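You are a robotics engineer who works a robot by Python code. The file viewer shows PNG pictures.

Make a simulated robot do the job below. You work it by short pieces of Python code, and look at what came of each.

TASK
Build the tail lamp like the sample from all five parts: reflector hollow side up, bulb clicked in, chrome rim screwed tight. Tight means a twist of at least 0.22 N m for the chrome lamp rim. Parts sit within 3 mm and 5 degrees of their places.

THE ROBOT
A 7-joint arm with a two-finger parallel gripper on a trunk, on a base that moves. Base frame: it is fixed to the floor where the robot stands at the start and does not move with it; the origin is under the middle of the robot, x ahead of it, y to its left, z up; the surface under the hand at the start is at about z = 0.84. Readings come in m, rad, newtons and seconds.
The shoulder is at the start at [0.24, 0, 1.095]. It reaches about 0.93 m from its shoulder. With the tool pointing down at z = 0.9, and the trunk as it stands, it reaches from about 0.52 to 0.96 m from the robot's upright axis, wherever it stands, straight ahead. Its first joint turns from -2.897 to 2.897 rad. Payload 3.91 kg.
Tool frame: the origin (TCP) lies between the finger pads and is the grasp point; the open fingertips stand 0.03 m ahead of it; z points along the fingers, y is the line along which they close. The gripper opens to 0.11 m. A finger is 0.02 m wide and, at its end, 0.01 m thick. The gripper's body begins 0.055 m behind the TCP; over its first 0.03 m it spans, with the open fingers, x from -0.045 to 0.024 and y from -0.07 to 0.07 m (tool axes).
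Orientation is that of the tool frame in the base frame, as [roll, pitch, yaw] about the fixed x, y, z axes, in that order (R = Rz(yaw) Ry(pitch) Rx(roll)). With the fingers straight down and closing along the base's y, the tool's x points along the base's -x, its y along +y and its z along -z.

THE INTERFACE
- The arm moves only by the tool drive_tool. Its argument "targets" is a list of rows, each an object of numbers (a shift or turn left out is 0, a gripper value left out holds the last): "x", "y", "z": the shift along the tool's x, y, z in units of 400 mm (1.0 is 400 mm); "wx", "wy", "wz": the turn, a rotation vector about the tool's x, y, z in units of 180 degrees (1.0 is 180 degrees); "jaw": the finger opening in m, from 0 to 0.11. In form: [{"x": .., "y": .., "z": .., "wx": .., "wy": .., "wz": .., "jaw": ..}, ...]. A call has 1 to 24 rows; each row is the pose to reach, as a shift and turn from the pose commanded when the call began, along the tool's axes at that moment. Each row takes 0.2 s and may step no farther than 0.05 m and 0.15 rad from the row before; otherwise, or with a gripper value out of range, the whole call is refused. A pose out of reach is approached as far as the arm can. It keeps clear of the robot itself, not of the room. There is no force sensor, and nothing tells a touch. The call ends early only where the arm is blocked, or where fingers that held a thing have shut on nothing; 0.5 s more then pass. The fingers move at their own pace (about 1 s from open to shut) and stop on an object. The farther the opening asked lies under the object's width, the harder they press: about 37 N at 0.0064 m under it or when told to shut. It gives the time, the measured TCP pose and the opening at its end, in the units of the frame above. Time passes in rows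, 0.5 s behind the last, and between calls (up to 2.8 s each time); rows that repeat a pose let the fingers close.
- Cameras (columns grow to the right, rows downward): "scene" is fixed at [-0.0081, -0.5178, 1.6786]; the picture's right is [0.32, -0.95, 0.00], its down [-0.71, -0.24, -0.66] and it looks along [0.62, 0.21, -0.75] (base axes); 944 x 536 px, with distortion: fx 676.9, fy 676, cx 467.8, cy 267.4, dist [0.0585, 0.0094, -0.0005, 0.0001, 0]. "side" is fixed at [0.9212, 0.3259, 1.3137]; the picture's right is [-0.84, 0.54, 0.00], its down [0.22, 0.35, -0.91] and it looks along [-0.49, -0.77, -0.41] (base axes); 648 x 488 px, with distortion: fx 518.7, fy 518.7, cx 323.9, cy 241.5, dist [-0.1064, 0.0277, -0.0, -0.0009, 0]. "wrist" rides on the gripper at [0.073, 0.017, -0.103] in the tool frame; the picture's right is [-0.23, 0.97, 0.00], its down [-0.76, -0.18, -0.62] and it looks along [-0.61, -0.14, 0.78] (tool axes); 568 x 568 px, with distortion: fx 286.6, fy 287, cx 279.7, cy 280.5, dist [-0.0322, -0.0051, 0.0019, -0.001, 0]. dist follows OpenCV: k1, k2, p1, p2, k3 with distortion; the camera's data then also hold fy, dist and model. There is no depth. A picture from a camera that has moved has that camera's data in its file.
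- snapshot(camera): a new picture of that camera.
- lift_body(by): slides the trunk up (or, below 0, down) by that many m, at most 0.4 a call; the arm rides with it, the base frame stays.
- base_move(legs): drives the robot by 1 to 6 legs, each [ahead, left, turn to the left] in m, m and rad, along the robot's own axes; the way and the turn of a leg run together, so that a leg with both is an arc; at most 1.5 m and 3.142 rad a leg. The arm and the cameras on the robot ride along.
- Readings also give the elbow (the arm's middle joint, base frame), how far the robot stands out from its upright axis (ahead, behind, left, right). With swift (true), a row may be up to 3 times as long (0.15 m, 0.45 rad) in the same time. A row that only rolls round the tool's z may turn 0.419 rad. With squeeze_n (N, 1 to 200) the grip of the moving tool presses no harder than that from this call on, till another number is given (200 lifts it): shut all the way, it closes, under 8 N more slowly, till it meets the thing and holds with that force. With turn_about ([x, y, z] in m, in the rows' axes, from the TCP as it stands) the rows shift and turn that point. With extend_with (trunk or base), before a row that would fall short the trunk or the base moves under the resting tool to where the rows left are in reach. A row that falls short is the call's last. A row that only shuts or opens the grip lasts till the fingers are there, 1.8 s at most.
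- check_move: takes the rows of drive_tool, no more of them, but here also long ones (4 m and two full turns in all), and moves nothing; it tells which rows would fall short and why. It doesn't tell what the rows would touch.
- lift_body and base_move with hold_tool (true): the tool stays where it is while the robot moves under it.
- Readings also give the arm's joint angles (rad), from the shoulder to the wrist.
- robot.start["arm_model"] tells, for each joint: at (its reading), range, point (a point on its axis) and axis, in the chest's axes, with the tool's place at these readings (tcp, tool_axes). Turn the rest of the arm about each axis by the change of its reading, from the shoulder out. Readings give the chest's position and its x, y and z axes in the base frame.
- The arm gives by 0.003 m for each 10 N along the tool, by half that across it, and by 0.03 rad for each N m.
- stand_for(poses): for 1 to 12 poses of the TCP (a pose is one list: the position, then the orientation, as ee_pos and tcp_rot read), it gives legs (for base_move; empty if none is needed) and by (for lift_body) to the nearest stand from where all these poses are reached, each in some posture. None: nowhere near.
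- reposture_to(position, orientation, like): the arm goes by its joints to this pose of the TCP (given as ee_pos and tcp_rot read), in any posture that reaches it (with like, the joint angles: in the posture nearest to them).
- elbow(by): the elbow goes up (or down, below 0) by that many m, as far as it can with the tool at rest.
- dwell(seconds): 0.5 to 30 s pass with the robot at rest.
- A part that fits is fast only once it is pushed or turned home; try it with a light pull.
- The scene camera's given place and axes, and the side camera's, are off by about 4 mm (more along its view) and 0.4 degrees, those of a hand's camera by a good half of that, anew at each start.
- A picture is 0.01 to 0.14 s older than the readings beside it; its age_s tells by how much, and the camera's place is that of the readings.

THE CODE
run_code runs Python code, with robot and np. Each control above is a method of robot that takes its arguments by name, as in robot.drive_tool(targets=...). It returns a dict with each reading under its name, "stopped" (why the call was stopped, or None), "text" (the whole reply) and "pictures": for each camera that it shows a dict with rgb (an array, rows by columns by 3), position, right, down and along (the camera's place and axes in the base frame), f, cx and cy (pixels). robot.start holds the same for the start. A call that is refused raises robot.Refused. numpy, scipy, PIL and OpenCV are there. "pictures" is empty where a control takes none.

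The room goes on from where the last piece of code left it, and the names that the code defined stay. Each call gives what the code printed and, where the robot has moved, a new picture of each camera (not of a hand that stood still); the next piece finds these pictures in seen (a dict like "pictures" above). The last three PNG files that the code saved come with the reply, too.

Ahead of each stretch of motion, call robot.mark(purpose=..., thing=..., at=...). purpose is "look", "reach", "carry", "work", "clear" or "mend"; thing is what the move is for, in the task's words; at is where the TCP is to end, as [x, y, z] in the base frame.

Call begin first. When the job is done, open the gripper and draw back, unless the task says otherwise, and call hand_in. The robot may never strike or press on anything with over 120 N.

Request:
begin()

```text
The code runs in /workdir/runs/start0.
clock: 0.0
ee_pos: [0.5193, -0.1948, 1.1764]
tcp_rot: [3.141, 0.0, -3.141]
finger_gap: 0.1101
joint angles: [-0.501, 1.915, 0.949, 2.011, 0.958, 1.932, 1.407]
elbow: [0.5443, 0.1337, 1.2337]
trunk travel left (down, up): [-0.61, 0.072]
robot x, y, heading: [0.0014, 0.0001, -0.001]
stands out: [0.615, 0.34, 0.34, 0.34]
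chest position: [0.1413, 0.0002, 1.0956]
chest axes: [[1.0, 0.0, 0.0], [0.0, 1.0, 0.0], [0.0, 0.0, 1.0]]
at 0 s; pictures: scene, wrist, side
```

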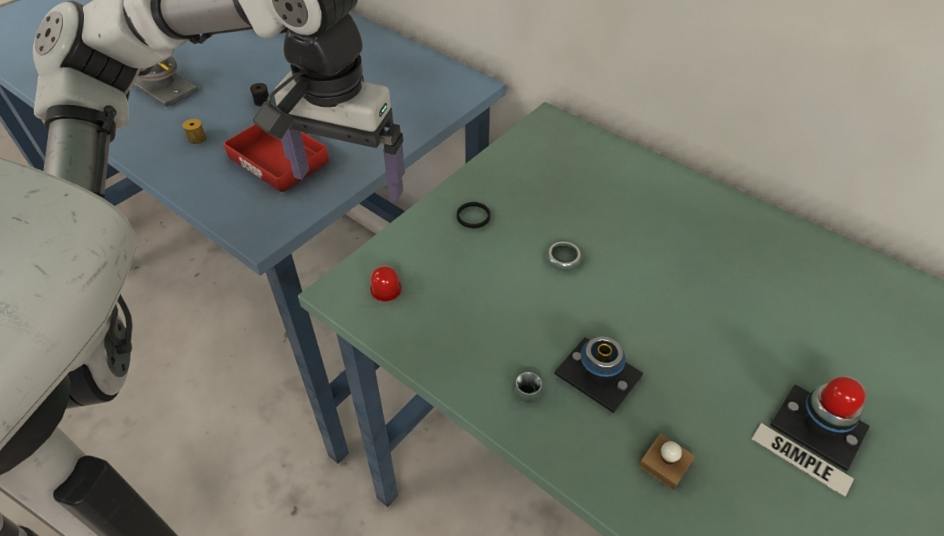

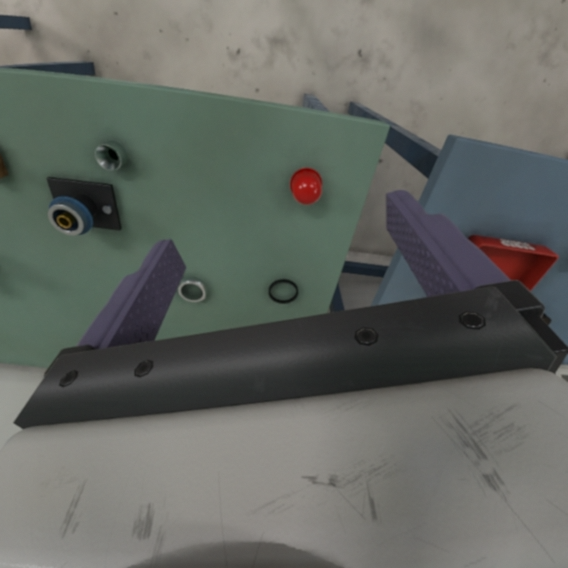

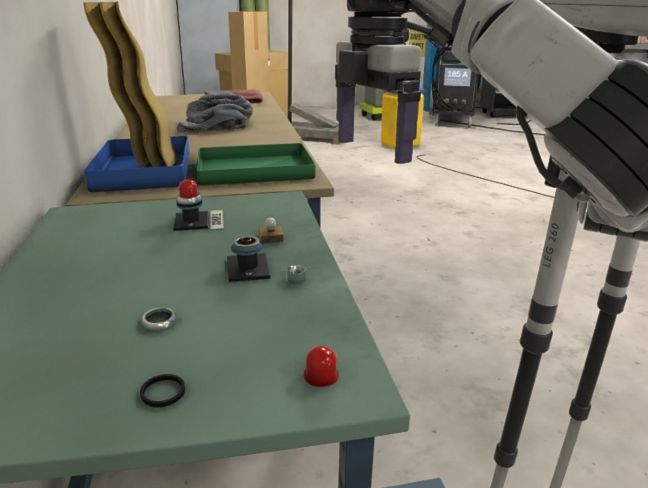

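```python
import numpy as np, cv2
from PIL import Image
s=robot.start
print(s.keys())
for k,v in s.items():
    if k!='pictures': print(k,v)
for c,p in s['pictures'].items():
    print(c,{k:v for k,v in p.items() if k!='rgb'})
def crop(p,x0,y0,x1,y1,sc,name):
    im=Image.fromarray(p['rgb'][y0:y1,x0:x1]).resize(((x1-x0)*sc,(y1-y0)*sc),Image.BICUBIC); im.save(name)
P=s['pictures']
crop(P['scene'],490,310,890,510,4,'a.png')
crop(P['side'],120,160,360,420,5,'b.png')
crop(P['wrist'],0,120,340,320,4,'c.png')
```

```text
dict_keys(['stopped', 'text', 'clock', 'ee_pos', 'tcp_rot', 'finger_gap', 'joint angles', 'elbow', 'trunk travel left (down, up)', 'robot x, y, heading', 'stands out', 'chest position', 'chest axes', 'pictures', 'arm_model'])
stopped None
text clock: 0.0
ee_pos: [0.5193, -0.1948, 1.1764]
tcp_rot: [3.141, 0.0, -3.141]
finger_gap: 0.1101
joint angles: [-0.501, 1.915, 0.949, 2.011, 0.958, 1.932, 1.407]
elbow: [0.5443, 0.1337, 1.2337]
trunk travel left (down, up): [-0.61, 0.072]
robot x, y, heading: [0.0014, 0.0001, -0.001]
stands out: [0.615, 0.34, 0.34, 0.34]
chest position: [0.1413, 0.0002, 1.0956]
chest axes: [[1.0, 0.0, 0.0], [0.0, 1.0, 0.0], [0.0, 0.0, 1.0]]
clock 0.0
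ee_pos [0.5193, -0.1948, 1.1764]
tcp_rot [3.141, 0.0, -3.141]
finger_gap 0.1101
joint angles [-0.501, 1.915, 0.949, 2.011, 0.958, 1.932, 1.407]
elbow [0.5443, 0.1337, 1.2337]
trunk travel left (down, up) [-0.61, 0.072]
robot x, y, heading [0.0014, 0.0001, -0.001]
stands out [0.615, 0.34, 0.34, 0.34]
chest position [0.1413, 0.0002, 1.0956]
chest axes [[1.0, 0.0, 0.0], [0.0, 1.0, 0.0], [0.0, 0.0, 1.0]]
arm_model {'at': [-0.50143, 1.91375, 0.94928, 2.00975, 0.95888, 1.93156, 1.40726], 'range': [[-2.86234, 2.86234], [-1.15192, 2.16421], [-2.56563, 2.56563], [0.03491, 2.56563], [-2.86234, 2.86234], [-2.00713, 2.00713], [-3.00197, 3.00197]], 'point': [[0.1, 0.0, 0.1], [0.1, 0.0, 0.0], [0.1892, 0.0489, 0.0363], [0.405, 0.1345, 0.1404], [0.4171, 0.0305, 0.2001], [0.3797, -0.1954, 0.2866], [0.3797, -0.1955, 0.2166]], 'axis': [[0.0, 0.0, -1.0], [0.4806, -0.8769, 0.0], [0.8259, 0.4526, 0.3363], [0.5196, -0.3792, -0.7656], [-0.1528, -0.9229, 0.3535], [0.9866, -0.1633, 0.0002], [0.0001, -0.0006, -1.0]], 'slides': [False, False, False, False, False, False, False], 'tcp': [0.3797, -0.1955, 0.0816], 'tool_axes': [[-1.0, 0.0005, -0.0001], [0.0005, 1.0, -0.0006], [0.0001, -0.0006, -1.0]]}
scene {'position': array([-0.0081, -0.5178,  1.6786]), 'right': array([ 0.3178, -0.9482,  0.    ]), 'down': array([-0.7136, -0.2392, -0.6585]), 'along': array([ 0.6243,  0.2092, -0.7526]), 'f': 676.9, 'cx': 467.8, 'cy': 267.4, 'fy': 676.0, 'dist': array([ 0.0585,  0.0094, -0.0005,  0.0001,  0.    ]), 'model': 'radial', 'age_s': 0.083}
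wrist {'position': array([ 0.4478, -0.1771,  1.2788]), 'right': array([ 0.2262,  0.9741, -0.0018]), 'down': array([ 0.7621, -0.1758,  0.6231]), 'along': array([ 0.6066, -0.1423, -0.7822]), 'f': 286.6, 'cx': 279.7, 'cy': 280.5, 'fy': 287.0, 'dist': array([-0.0322, -0.0051,  0.0019, -0.001 ,  0.    ]), 'model': 'radial', 'age_s': 0.075}
side {'position': array([0.9212, 0.3259, 1.3137]), 'right': array([-0.8442,  0.536 ,  0.    ]), 'down': array([ 0.2208,  0.3478, -0.9112]), 'along': array([-0.4884, -0.7693, -0.4119]), 'f': 518.7, 'cx': 323.9, 'cy': 241.5, 'fy': 518.7, 'dist': array([-0.1064,  0.0277, -0.    , -0.0009,  0.    ]), 'model': 'radial', 'age_s': 0.093}
at 0 s; pictures: a.png, b.png, c.png
```

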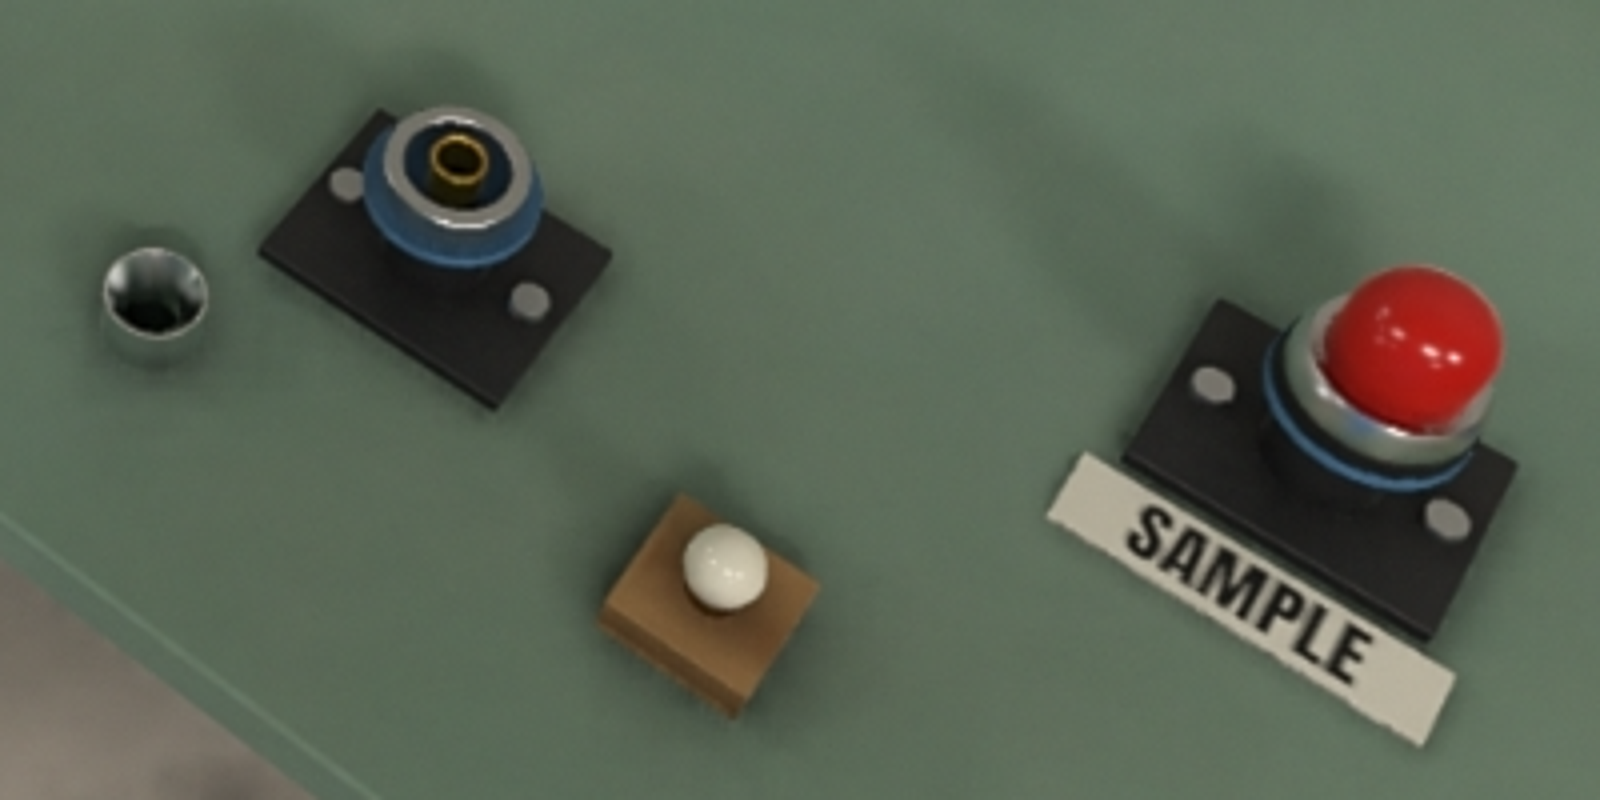

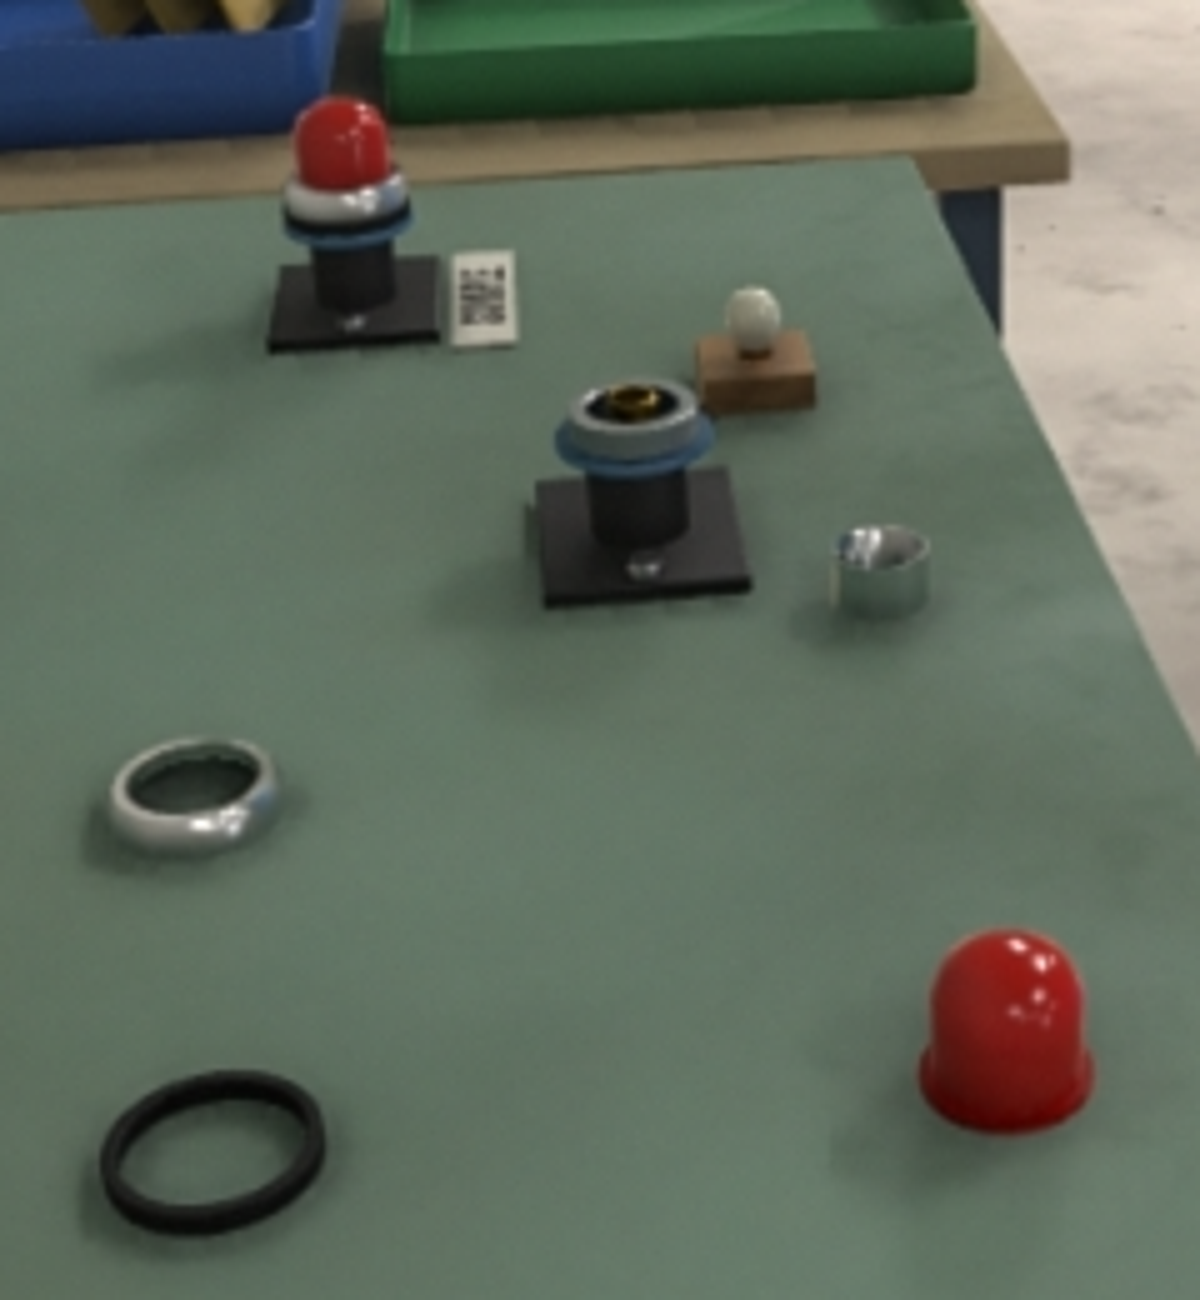

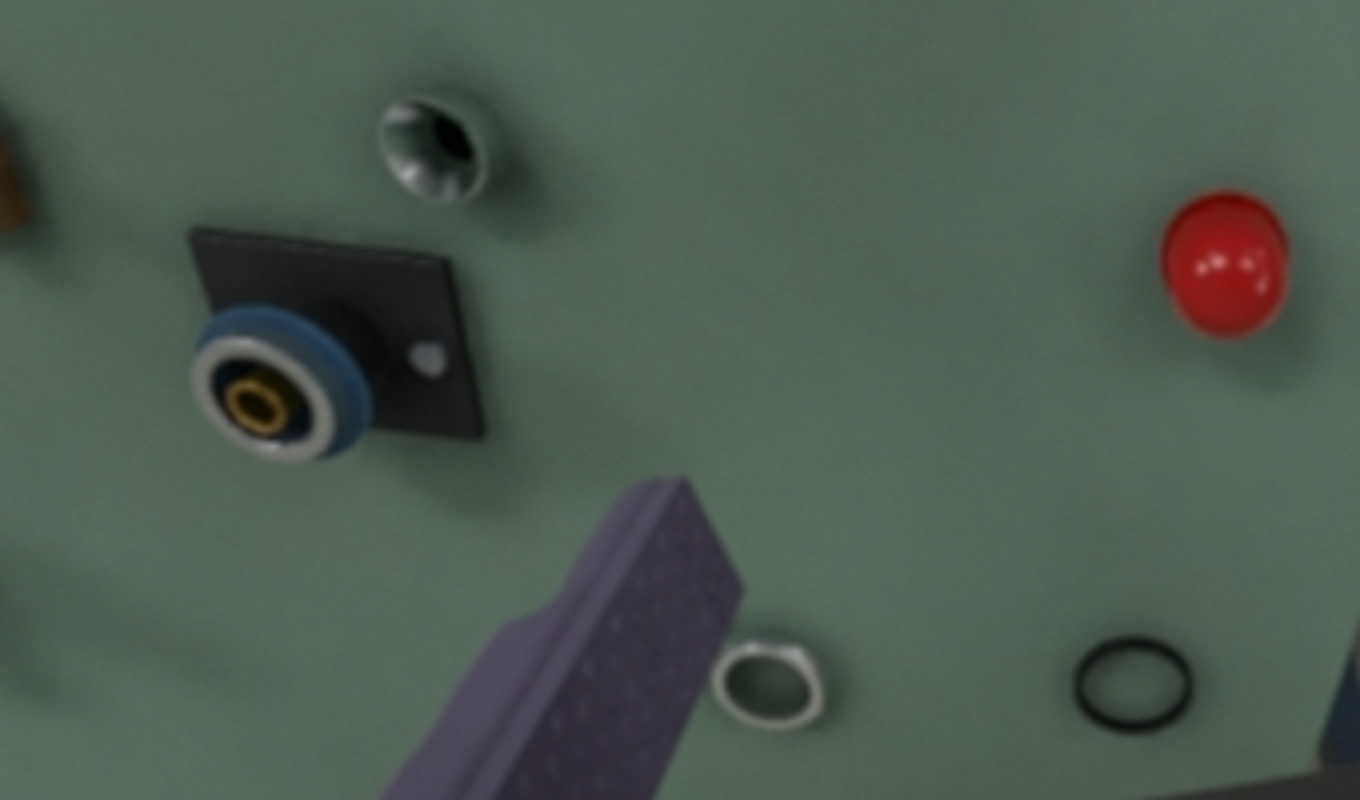

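```python
from scipy.spatial.transform import Rotation as Rot
from scipy.optimize import least_squares
def snap(cam,n=4):
    ps=[robot.snapshot(camera=cam) for i in range(n)]
    p=dict(ps[-1]['pictures'][cam])
    p['rgbf']=np.mean([q['pictures'][cam]['rgb'].astype(float) for q in ps],0)
    p['rgb']=np.clip(p['rgbf']+.5,0,255).astype(np.uint8)
    p['reading']={k:v for k,v in ps[-1].items() if k not in('pictures','text')}
    return p
def KK(p): return np.array([[p['f'],0,p['cx']],[0,p.get('fy',p['f']),p['cy']],[0,0,1.]])
def RR(p): 
    R=np.array([p['right'],p['down'],p['along']],float)
    u,_,v=np.linalg.svd(R); return u@v
def proj(p,X):
    X=np.atleast_2d(np.array(X,float)); Xc=(X-p['position'])@RR(p).T
    x=Xc[:,0]/Xc[:,2]; y=Xc[:,1]/Xc[:,2]; k1,k2,p1,p2,k3=p['dist']; r2=x*x+y*y
    d=1+k1*r2+k2*r2**2+k3*r2**3
    xd=x*d+2*p1*x*y+p2*(r2+2*x*x); yd=y*d+p1*(r2+2*y*y)+2*p2*x*y
    return np.c_[p['f']*xd+p['cx'],p['fy']*yd+p['cy']]
def ray(p,uv):
    n=cv2.undistortPoints(np.array(uv,float).reshape(-1,1,2),KK(p),np.array(p['dist'],float)).reshape(-1,2)
    d=np.c_[n,np.ones(len(n))]@RR(p); return d/np.linalg.norm(d,axis=1)[:,None]
def onz(p,uv,z):
    d=ray(p,uv); return p['position']+d*((z-p['position'][2])/d[:,2])[:,None]
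def tri(obs):
    A=np.zeros((3,3));b=np.zeros(3)
    for p,uv in obs:
        d=ray(p,uv)[0]; M=np.eye(3)-np.outer(d,d); A+=M; b+=M@p['position']
    X=np.linalg.solve(A,b); return X,[ (proj(p,X)[0]-uv).round(1) for p,uv in obs]
S0={c:snap(c,6) for c in ['scene','side','wrist']}
print(S0['scene']['reading'])
def zoom(p,cx,cy,h,sc,gain=1.0,curves=None,grid=0):
    x0=int(round(cx-h));y0=int(round(cy-h))
    src=p.get('rgbf',p['rgb']).astype(np.float32)
    M=np.array([[sc,0,-(x0-.5)*sc-.5],[0,sc,-(y0-.5)*sc-.5]],float)
    im=cv2.warpAffine(src,M,(2*h*sc,2*h*sc),flags=cv2.INTER_CUBIC)
    im=np.ascontiguousarray((255*np.clip(im/255,0,1)**(1/gain)).astype(np.uint8))
    if grid:
        for u in range((x0//grid+1)*grid,x0+2*h,grid):
            X=int((u-x0+.5)*sc); cv2.line(im,(X,0),(X,8),(255,255,0),1); cv2.putText(im,str(u),(X-12,20),0,.38,(255,255,0),1)
            for v in range((y0//grid+1)*grid,y0+2*h,grid):
                cv2.circle(im,(X,int((v-y0+.5)*sc)),1,(255,255,0),-1)
        for v in range((y0//grid+1)*grid,y0+2*h,grid):
            Y=int((v-y0+.5)*sc); cv2.line(im,(0,Y),(8,Y),(255,255,0),1); cv2.putText(im,str(v),(10,Y+4),0,.38,(255,255,0),1)
    for c in (curves or []):
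        uv=proj(p,c); q=(uv@M[:,:2].T+M[:,2])
        for a in q: cv2.circle(im,(int(round(a[0])),int(round(a[1]))),1,(255,0,255),-1)
    return im
def save(ims,name,cols=None):
    cols=cols or len(ims); rows=[]
    H=max(i.shape[0] for i in ims);W=max(i.shape[1] for i in ims)
    ims=[np.pad(i,((0,H-i.shape[0]),(0,W-i.shape[1]),(0,0))) for i in ims]
    while len(ims)%cols: ims.append(np.zeros_like(ims[0]))
    Image.fromarray(np.vstack([np.hstack(ims[i:i+cols]) for i in range(0,len(ims),cols)])).save(name)
pts={'hous':[(603,356),(247,248),(70,216)],'refl':[(528,385),(296,274),(109,157)],'bulb':[(670,456),(271,228),None],
'gask':[(473,215),(162,390),(283,291)],'rim':[(564,255),(158,319),(192,291)],'lens':[(385,284),(321,366),(306,186)],'samp':[(838,405),(189,198),None]}
save([zoom(S0['scene'],*pts[k][0],30,8,1.3,grid=10) for k in ['hous','refl','bulb','gask','rim','lens']],'a.png',3)
save([zoom(S0['side'],*pts[k][1],30,8,1.3,grid=10) for k in ['hous','refl','bulb','gask','rim','lens']],'b.png',3)
save([zoom(S0['wrist'],*pts[k][2],30,8,1.3,grid=10) for k in ['hous','refl','gask','rim','lens']],'c.png',3)
```

```text
{'stopped': None, 'taken': ''}
at 0 s; pictures: a.png, b.png, c.png
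```

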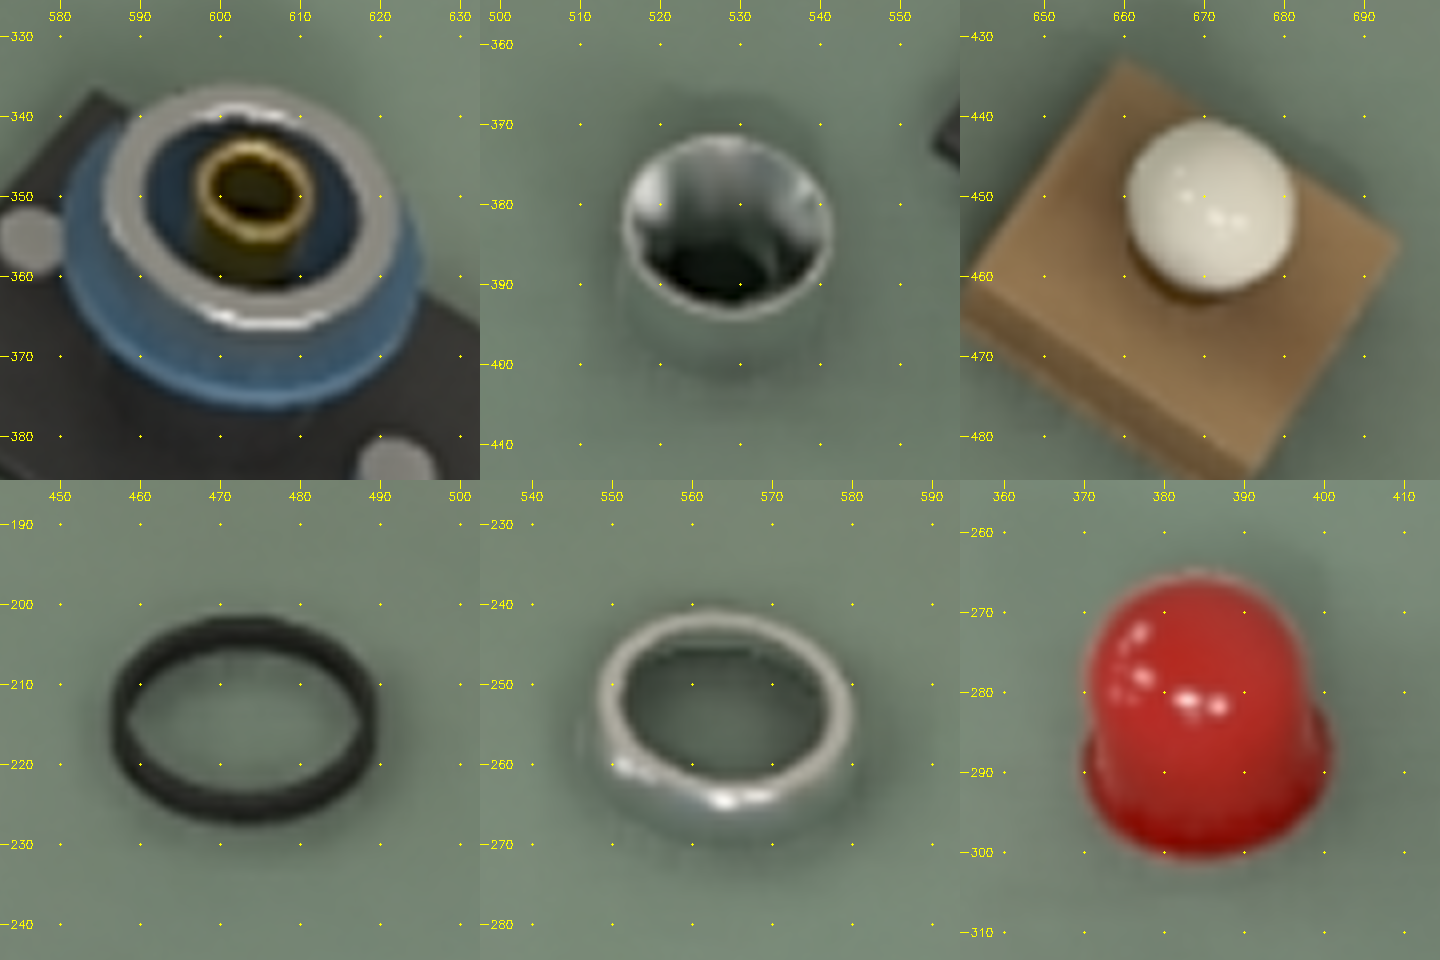

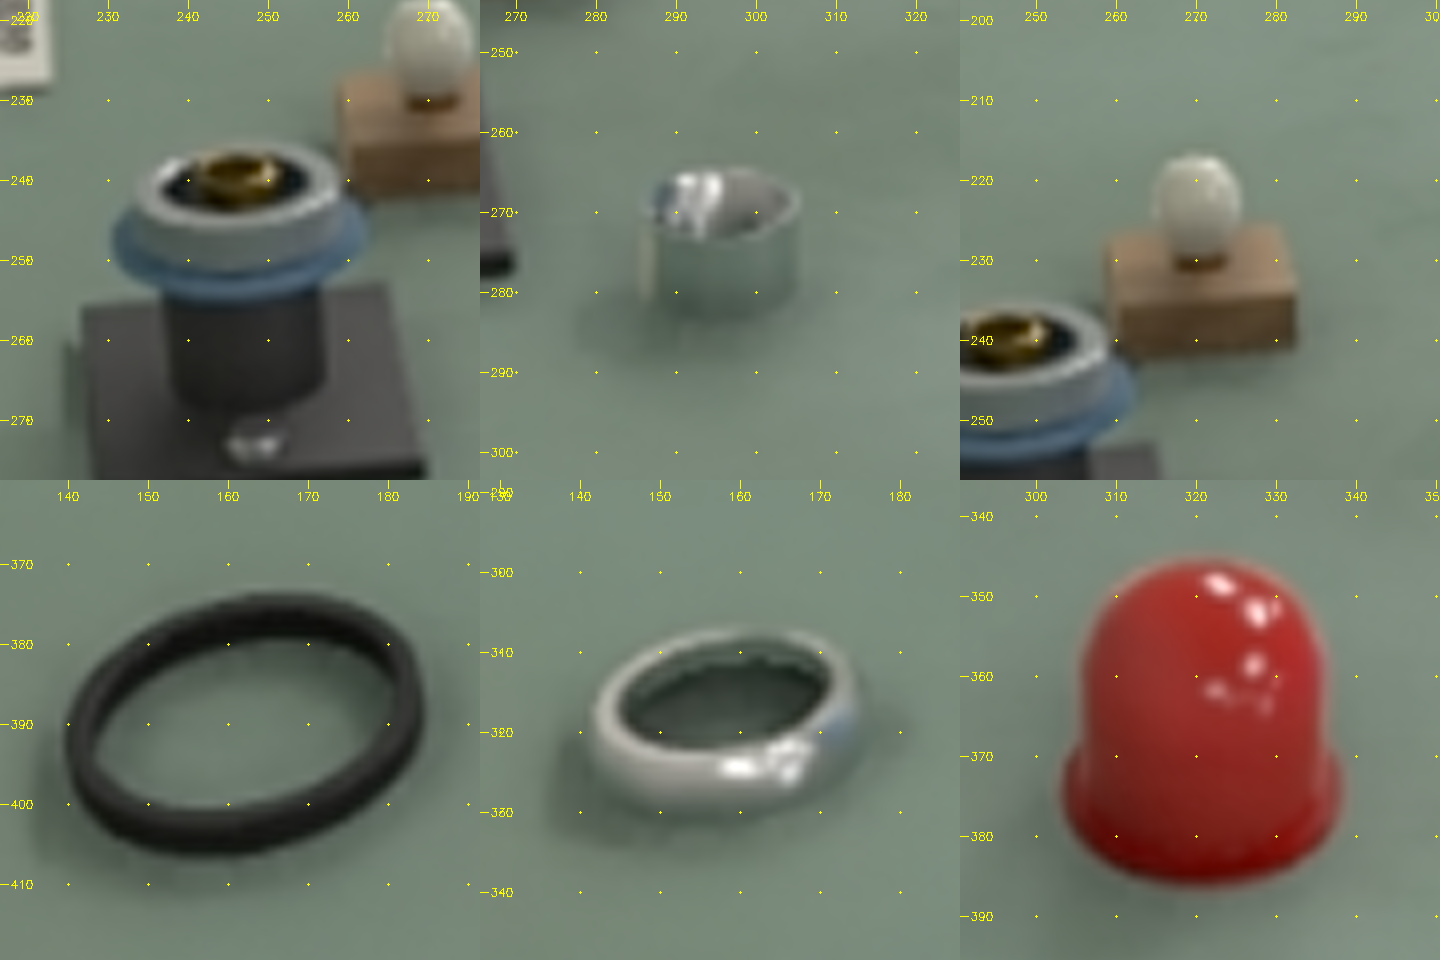

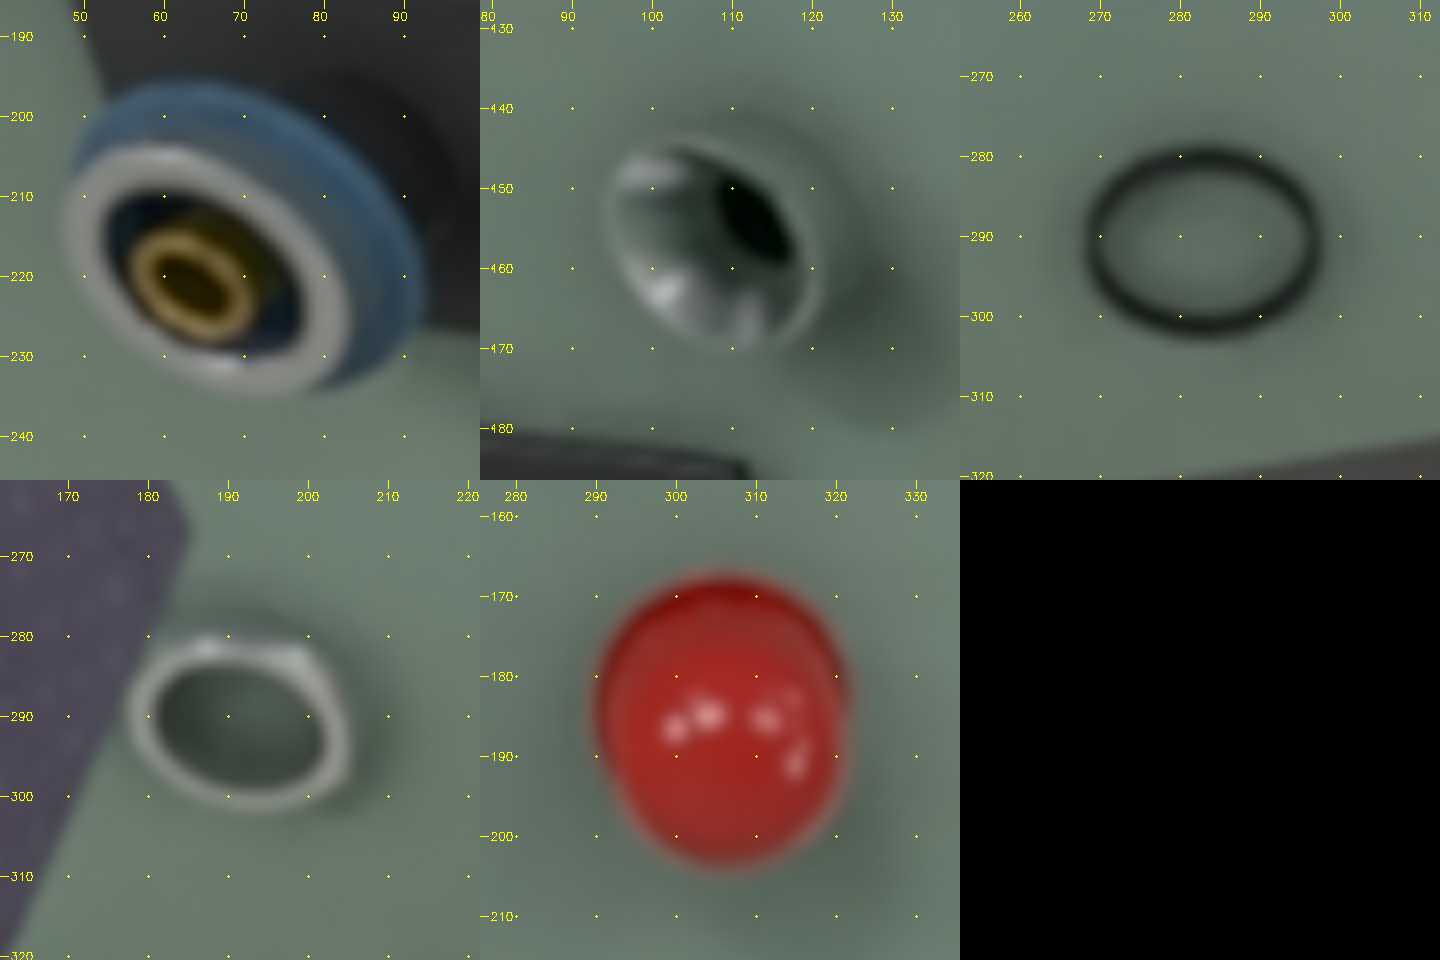

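```python
sc,sd,wr=S0['scene'],S0['side'],S0['wrist']
F={'sock':[(604.3,349.3),(246.2,239.0),(63.5,221.2)],'neck':[(604,351.3),(246.2,240.5),(65.3,219.2)],
'refl':[(528.5,382.9),(295.6,268.8),(107.3,156.8)],'bulb':[(670.9,451.3),(270.1,223.2),None],'gask':[(473,214.5),(162.2,390),(282.9,290.8)],
'rim':[(564.2,252.7),(158.1,315.7),(191.4,291.4)],'lens':[(385.5,288.5),(320.7,374.3),(305.6,183)]}
for k,v in F.items():
    X,r=tri([(p,uv) for p,uv in zip([sc,sd,wr],v) if uv]); print(k,X.round(4),r)
save([zoom(sc,830,415,55,8,1.3,grid=10),zoom(sd,192,205,32,13,1.3,grid=10)],'a.png')
save([zoom(sc,598,372,50,6,1.6,grid=10),zoom(sd,248,260,30,10,1.6,grid=10),zoom(wr,85,205,50,6,1.6,grid=10)],'b.png')
save([zoom(sc,300,297,20,10,1.3,grid=10),zoom(sd,408,418,20,10,1.3,grid=10),zoom(wr,388,126,20,10,1.3,grid=10),
zoom(sc,545,102,20,10,1.3,grid=10),zoom(sd,302,192,20,10,1.3,grid=10),zoom(sd,50,208,20,10,1.3,grid=10)],'c.png',3)
```

```text
sock [ 0.5566 -0.5282  0.9034] [array([ 1.1, -2.1]), array([0.4, 0.6]), array([-0.6, -1.5])]
neck [ 0.5562 -0.5283  0.8993] [array([ 1. , -2.1]), array([0.7, 1. ]), array([-1.1, -1. ])]
refl [ 0.4977 -0.4395  0.8606] [array([ 1.2, -1.9]), array([0.5, 0.8]), array([-0.9, -1.6])]
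bulb [ 0.4489 -0.6376  0.875 ] [array([ 1.3, -1.2]), array([0.9, 0.5])]
gask [ 0.8114 -0.2554  0.8419] [array([ 1.4, -1.7]), array([1.3, 0.6]), array([ 0.2, -1. ])]
rim [ 0.7645 -0.4297  0.8513] [array([ 1.3, -2. ]), array([1.1, 0.7]), array([-0., -1.])]
lens [ 0.6078 -0.1741  0.8385] [array([ 1.3, -1.5]), array([0.8, 0.6]), array([-0.1, -1.4])]
at 0 s; pictures: a.png, b.png, c.png
```

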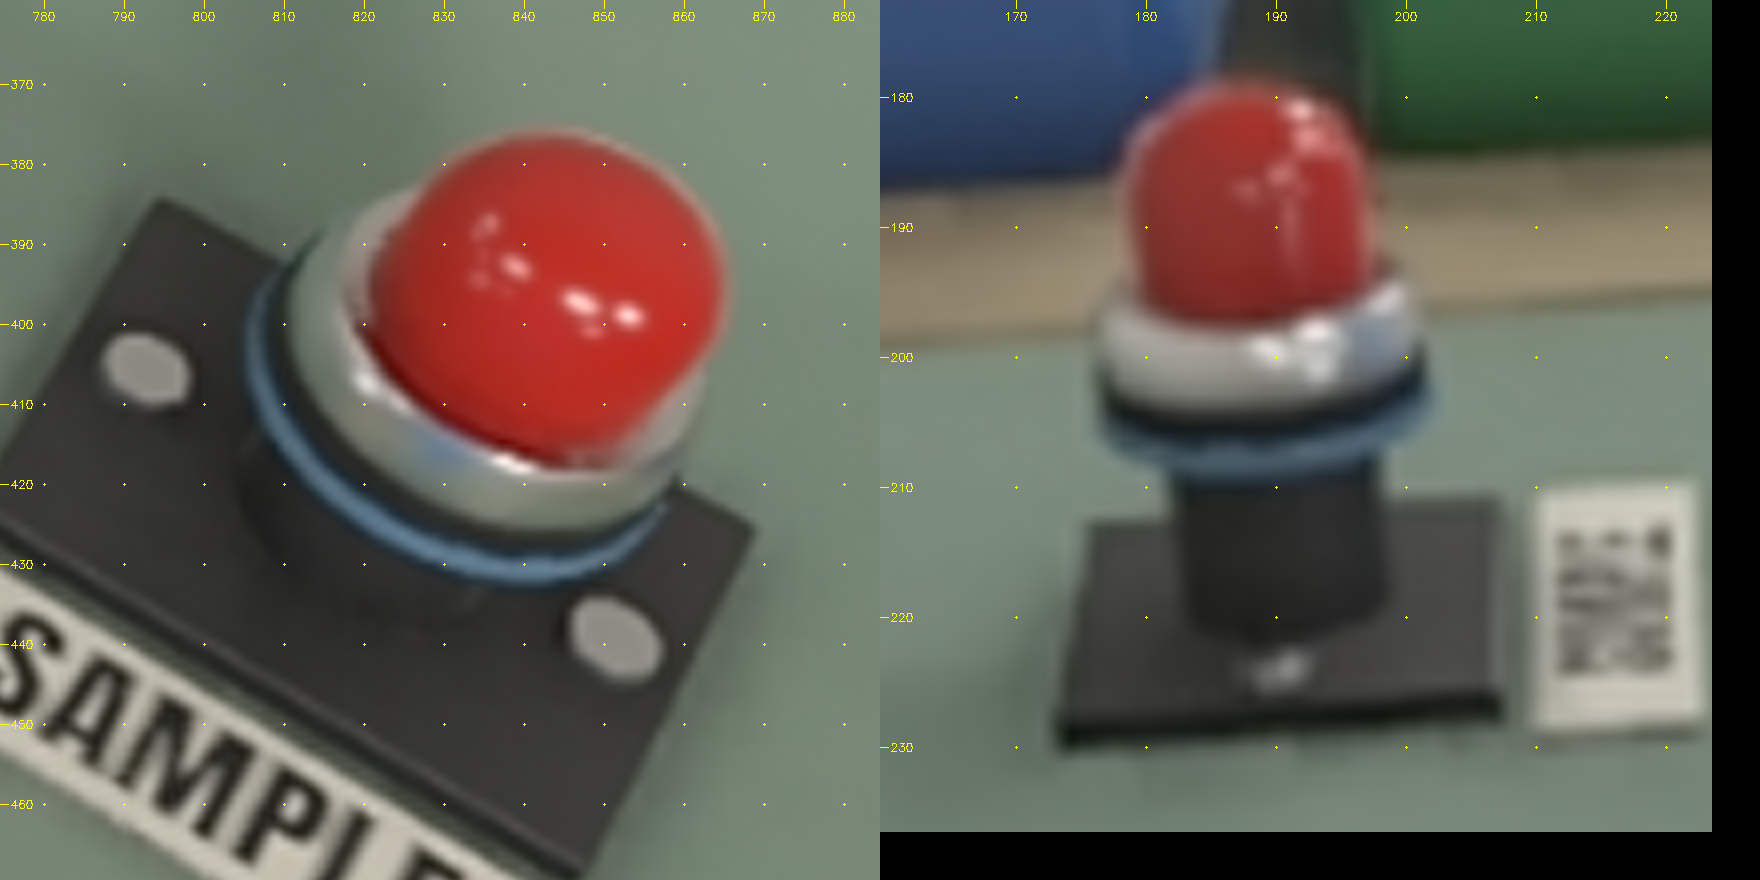

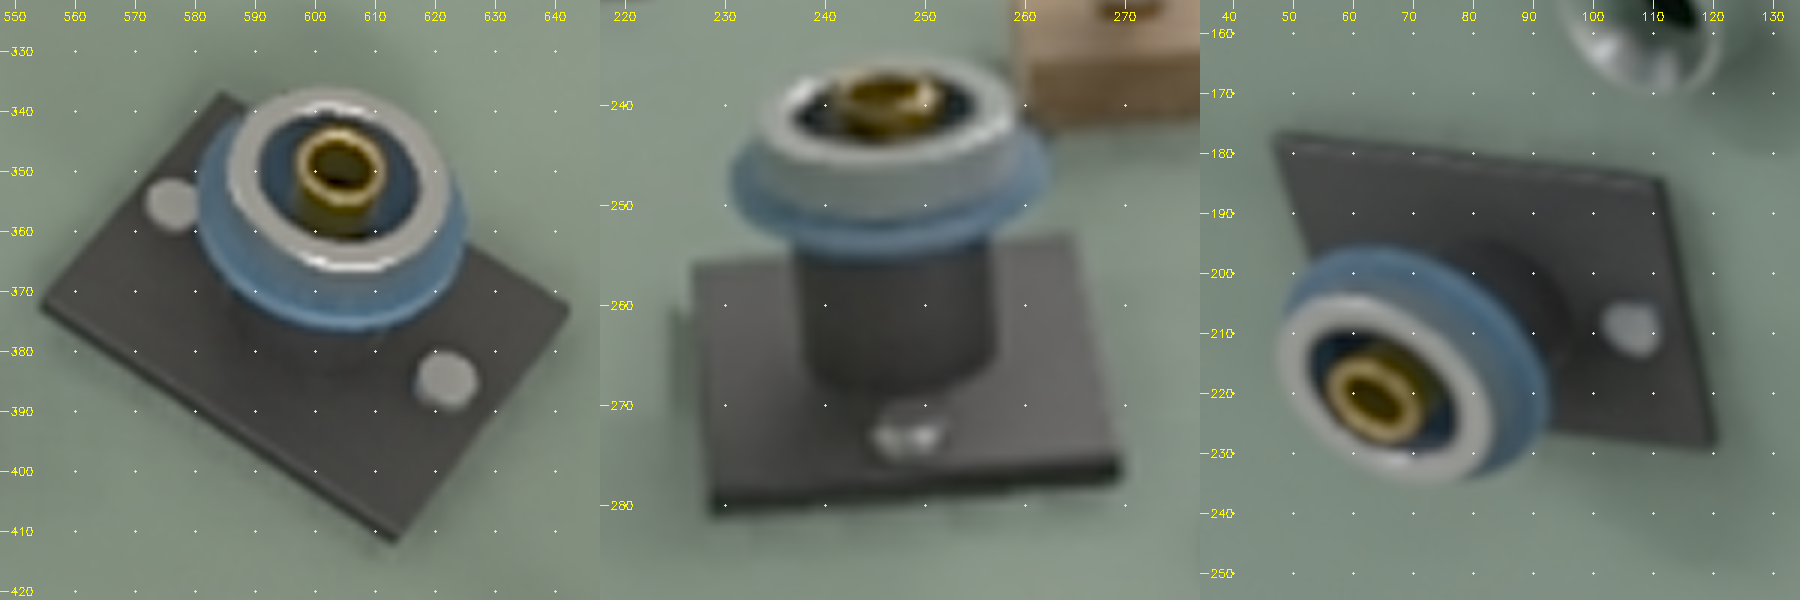

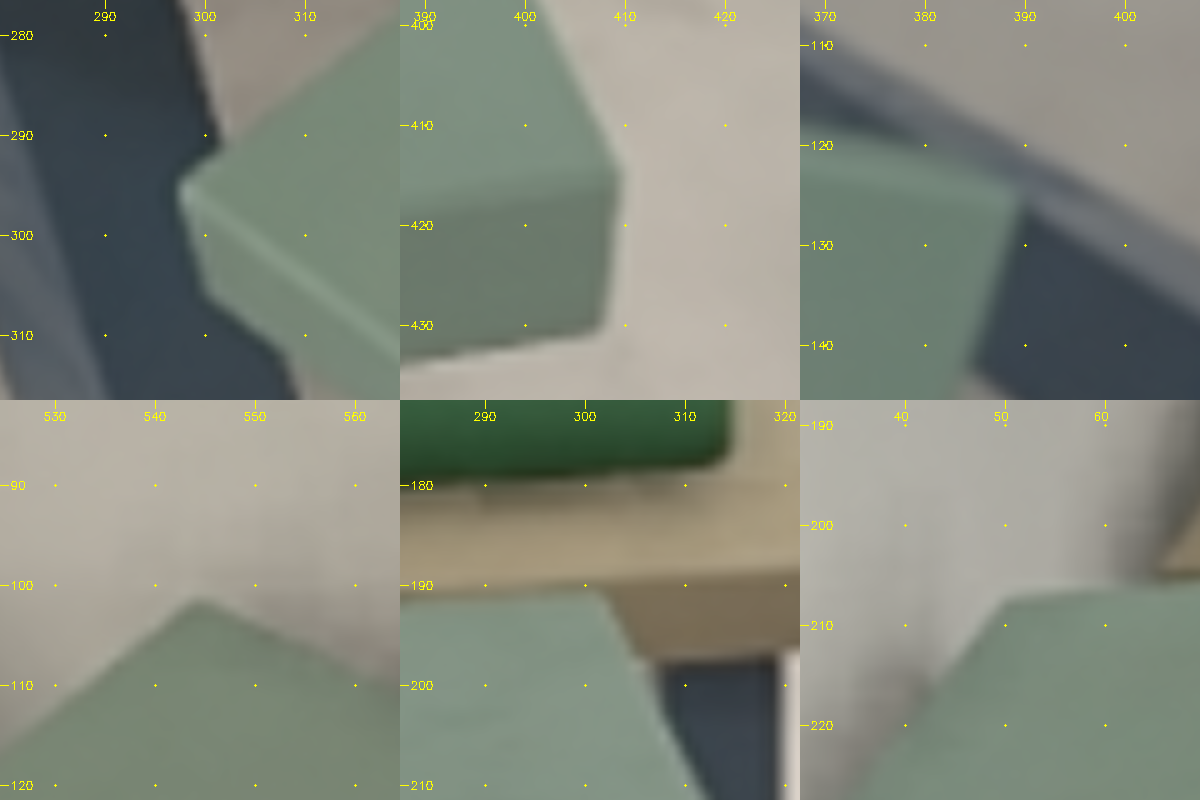

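```python
for i in range(3):
    r=robot.snapshot(camera='wrist'); p=r['pictures']['wrist']; print(r['text'],p['position'],p['right'],p['down'],p['along'])
R0=Rot.from_euler('xyz',s['tcp_rot']).as_matrix(); p0=np.array(s['ee_pos'])
print(R0.T@(wr['position']-p0), RR(wr)@R0)
def Rpsi(deg): return Rot.from_euler('z',deg,degrees=True).as_matrix()@np.diag([-1.,1,-1])
def row(pc,Rc,p,R,jaw=None):
    d=Rc.T@(np.array(p)-pc)/0.4; w=Rot.from_matrix(Rc.T@R).as_rotvec()/np.pi
    r=dict(x=d[0],y=d[1],z=d[2],wx=w[0],wy=w[1],wz=w[2]); r={k:float(v) for k,v in r.items()}
    if jaw is not None: r['jaw']=float(jaw)
    return r
for nm,p in dict(gask=(.811,-.255,.87),hous=(.556,-.528,.92),refl=(.498,-.44,.88),bulb=(.449,-.638,.895),rim=(.765,-.43,.87),lens=(.608,-.174,.88)).items():
    for psi in (-30,):
        r=robot.check_move(targets=[row(p0,R0,p,Rpsi(psi))]); print(nm,psi,r)
```

```text
taken [ 0.4478 -0.1771  1.2788] [ 0.2262  0.9741 -0.0018] [ 0.7621 -0.1758  0.6231] [ 0.6066 -0.1423 -0.7822]
taken [ 0.4478 -0.1771  1.2788] [ 0.2262  0.9741 -0.0018] [ 0.7621 -0.1758  0.6231] [ 0.6066 -0.1423 -0.7822]
taken [ 0.4478 -0.1771  1.2788] [ 0.2262  0.9741 -0.0018] [ 0.7621 -0.1758  0.6231] [ 0.6066 -0.1423 -0.7822]
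[ 0.0714895   0.01780306 -0.10238947] [[-0.22676361  0.97394692  0.00238047]
 [-0.76203551 -0.17590122 -0.62318588]
 [-0.60653124 -0.14312988  0.78207013]]
gask -30 {'stopped': None, 'text': 'every row is in reach', 'every row is in reach': '', 'pictures': {}}
hous -30 {'stopped': None, 'text': 'every row is in reach', 'every row is in reach': '', 'pictures': {}}
refl -30 {'stopped': None, 'text': 'every row is in reach', 'every row is in reach': '', 'pictures': {}}
bulb -30 {'stopped': None, 'text': 'every row is in reach', 'every row is in reach': '', 'pictures': {}}
rim -30 {'stopped': None, 'text': 'every row is in reach', 'every row is in reach': '', 'pictures': {}}
lens -30 {'stopped': None, 'text': 'every row is in reach', 'every row is in reach': '', 'pictures': {}}
at 0 s; pictures: scene, wrist, side
```

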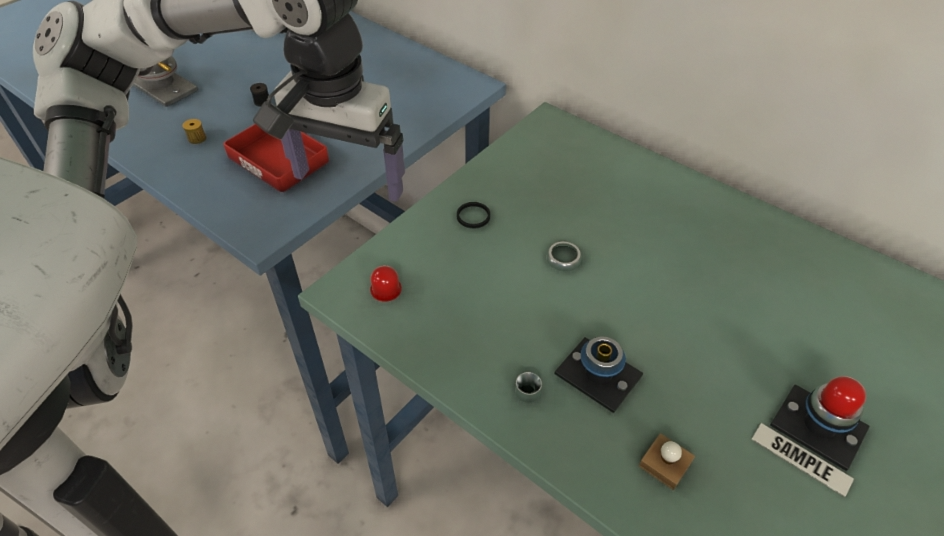

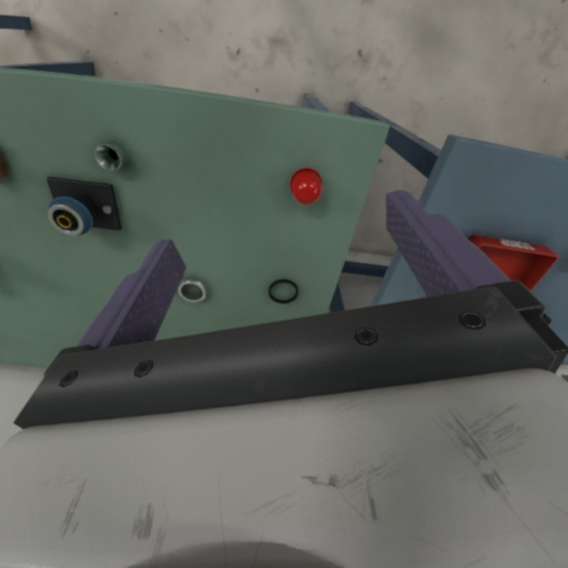

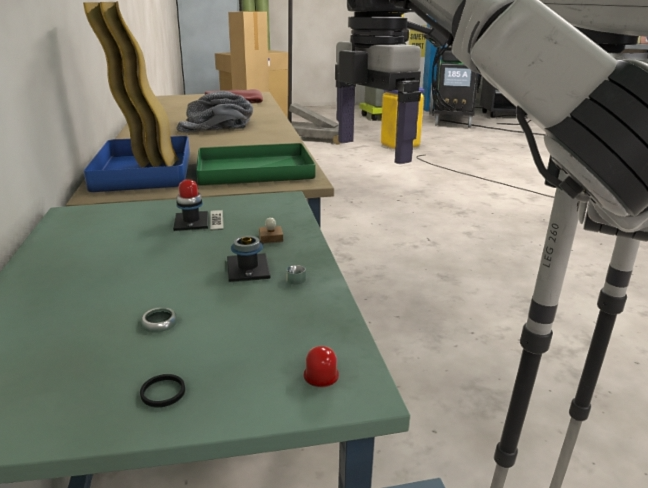

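```python
def tips(gap,z=0.03,w=0.01,t=0.01):
    return np.array([[sx*w,sy*(gap/2+tt),z] for sy in(-1,1) for tt in (0,t) for sx in (1,-1)])
T=tips(0.11)@R0.T+p0
print(proj(wr,T).round(1))
save([zoom(wr,150,285,60,7,1.5,[T],10),zoom(wr,430,240,60,7,1.5,[T],10)],'a.png')
save([zoom(sc,297,160,30,12,1.5,[T],10),zoom(sc,395,180,30,12,1.5,[T],10)],'b.png')
save([zoom(sd,378,122,50,11,1.8,[T],10)],'c.png')
```

```text
[[172.9 237.5]
 [188.5 267.2]
 [155.8 241.2]
 [172.5 270.4]
 [385.4 192.2]
 [385.7 228.6]
 [406.7 187.8]
 [405.4 224.8]]
at 0 s; pictures: a.png, b.png, c.png
```

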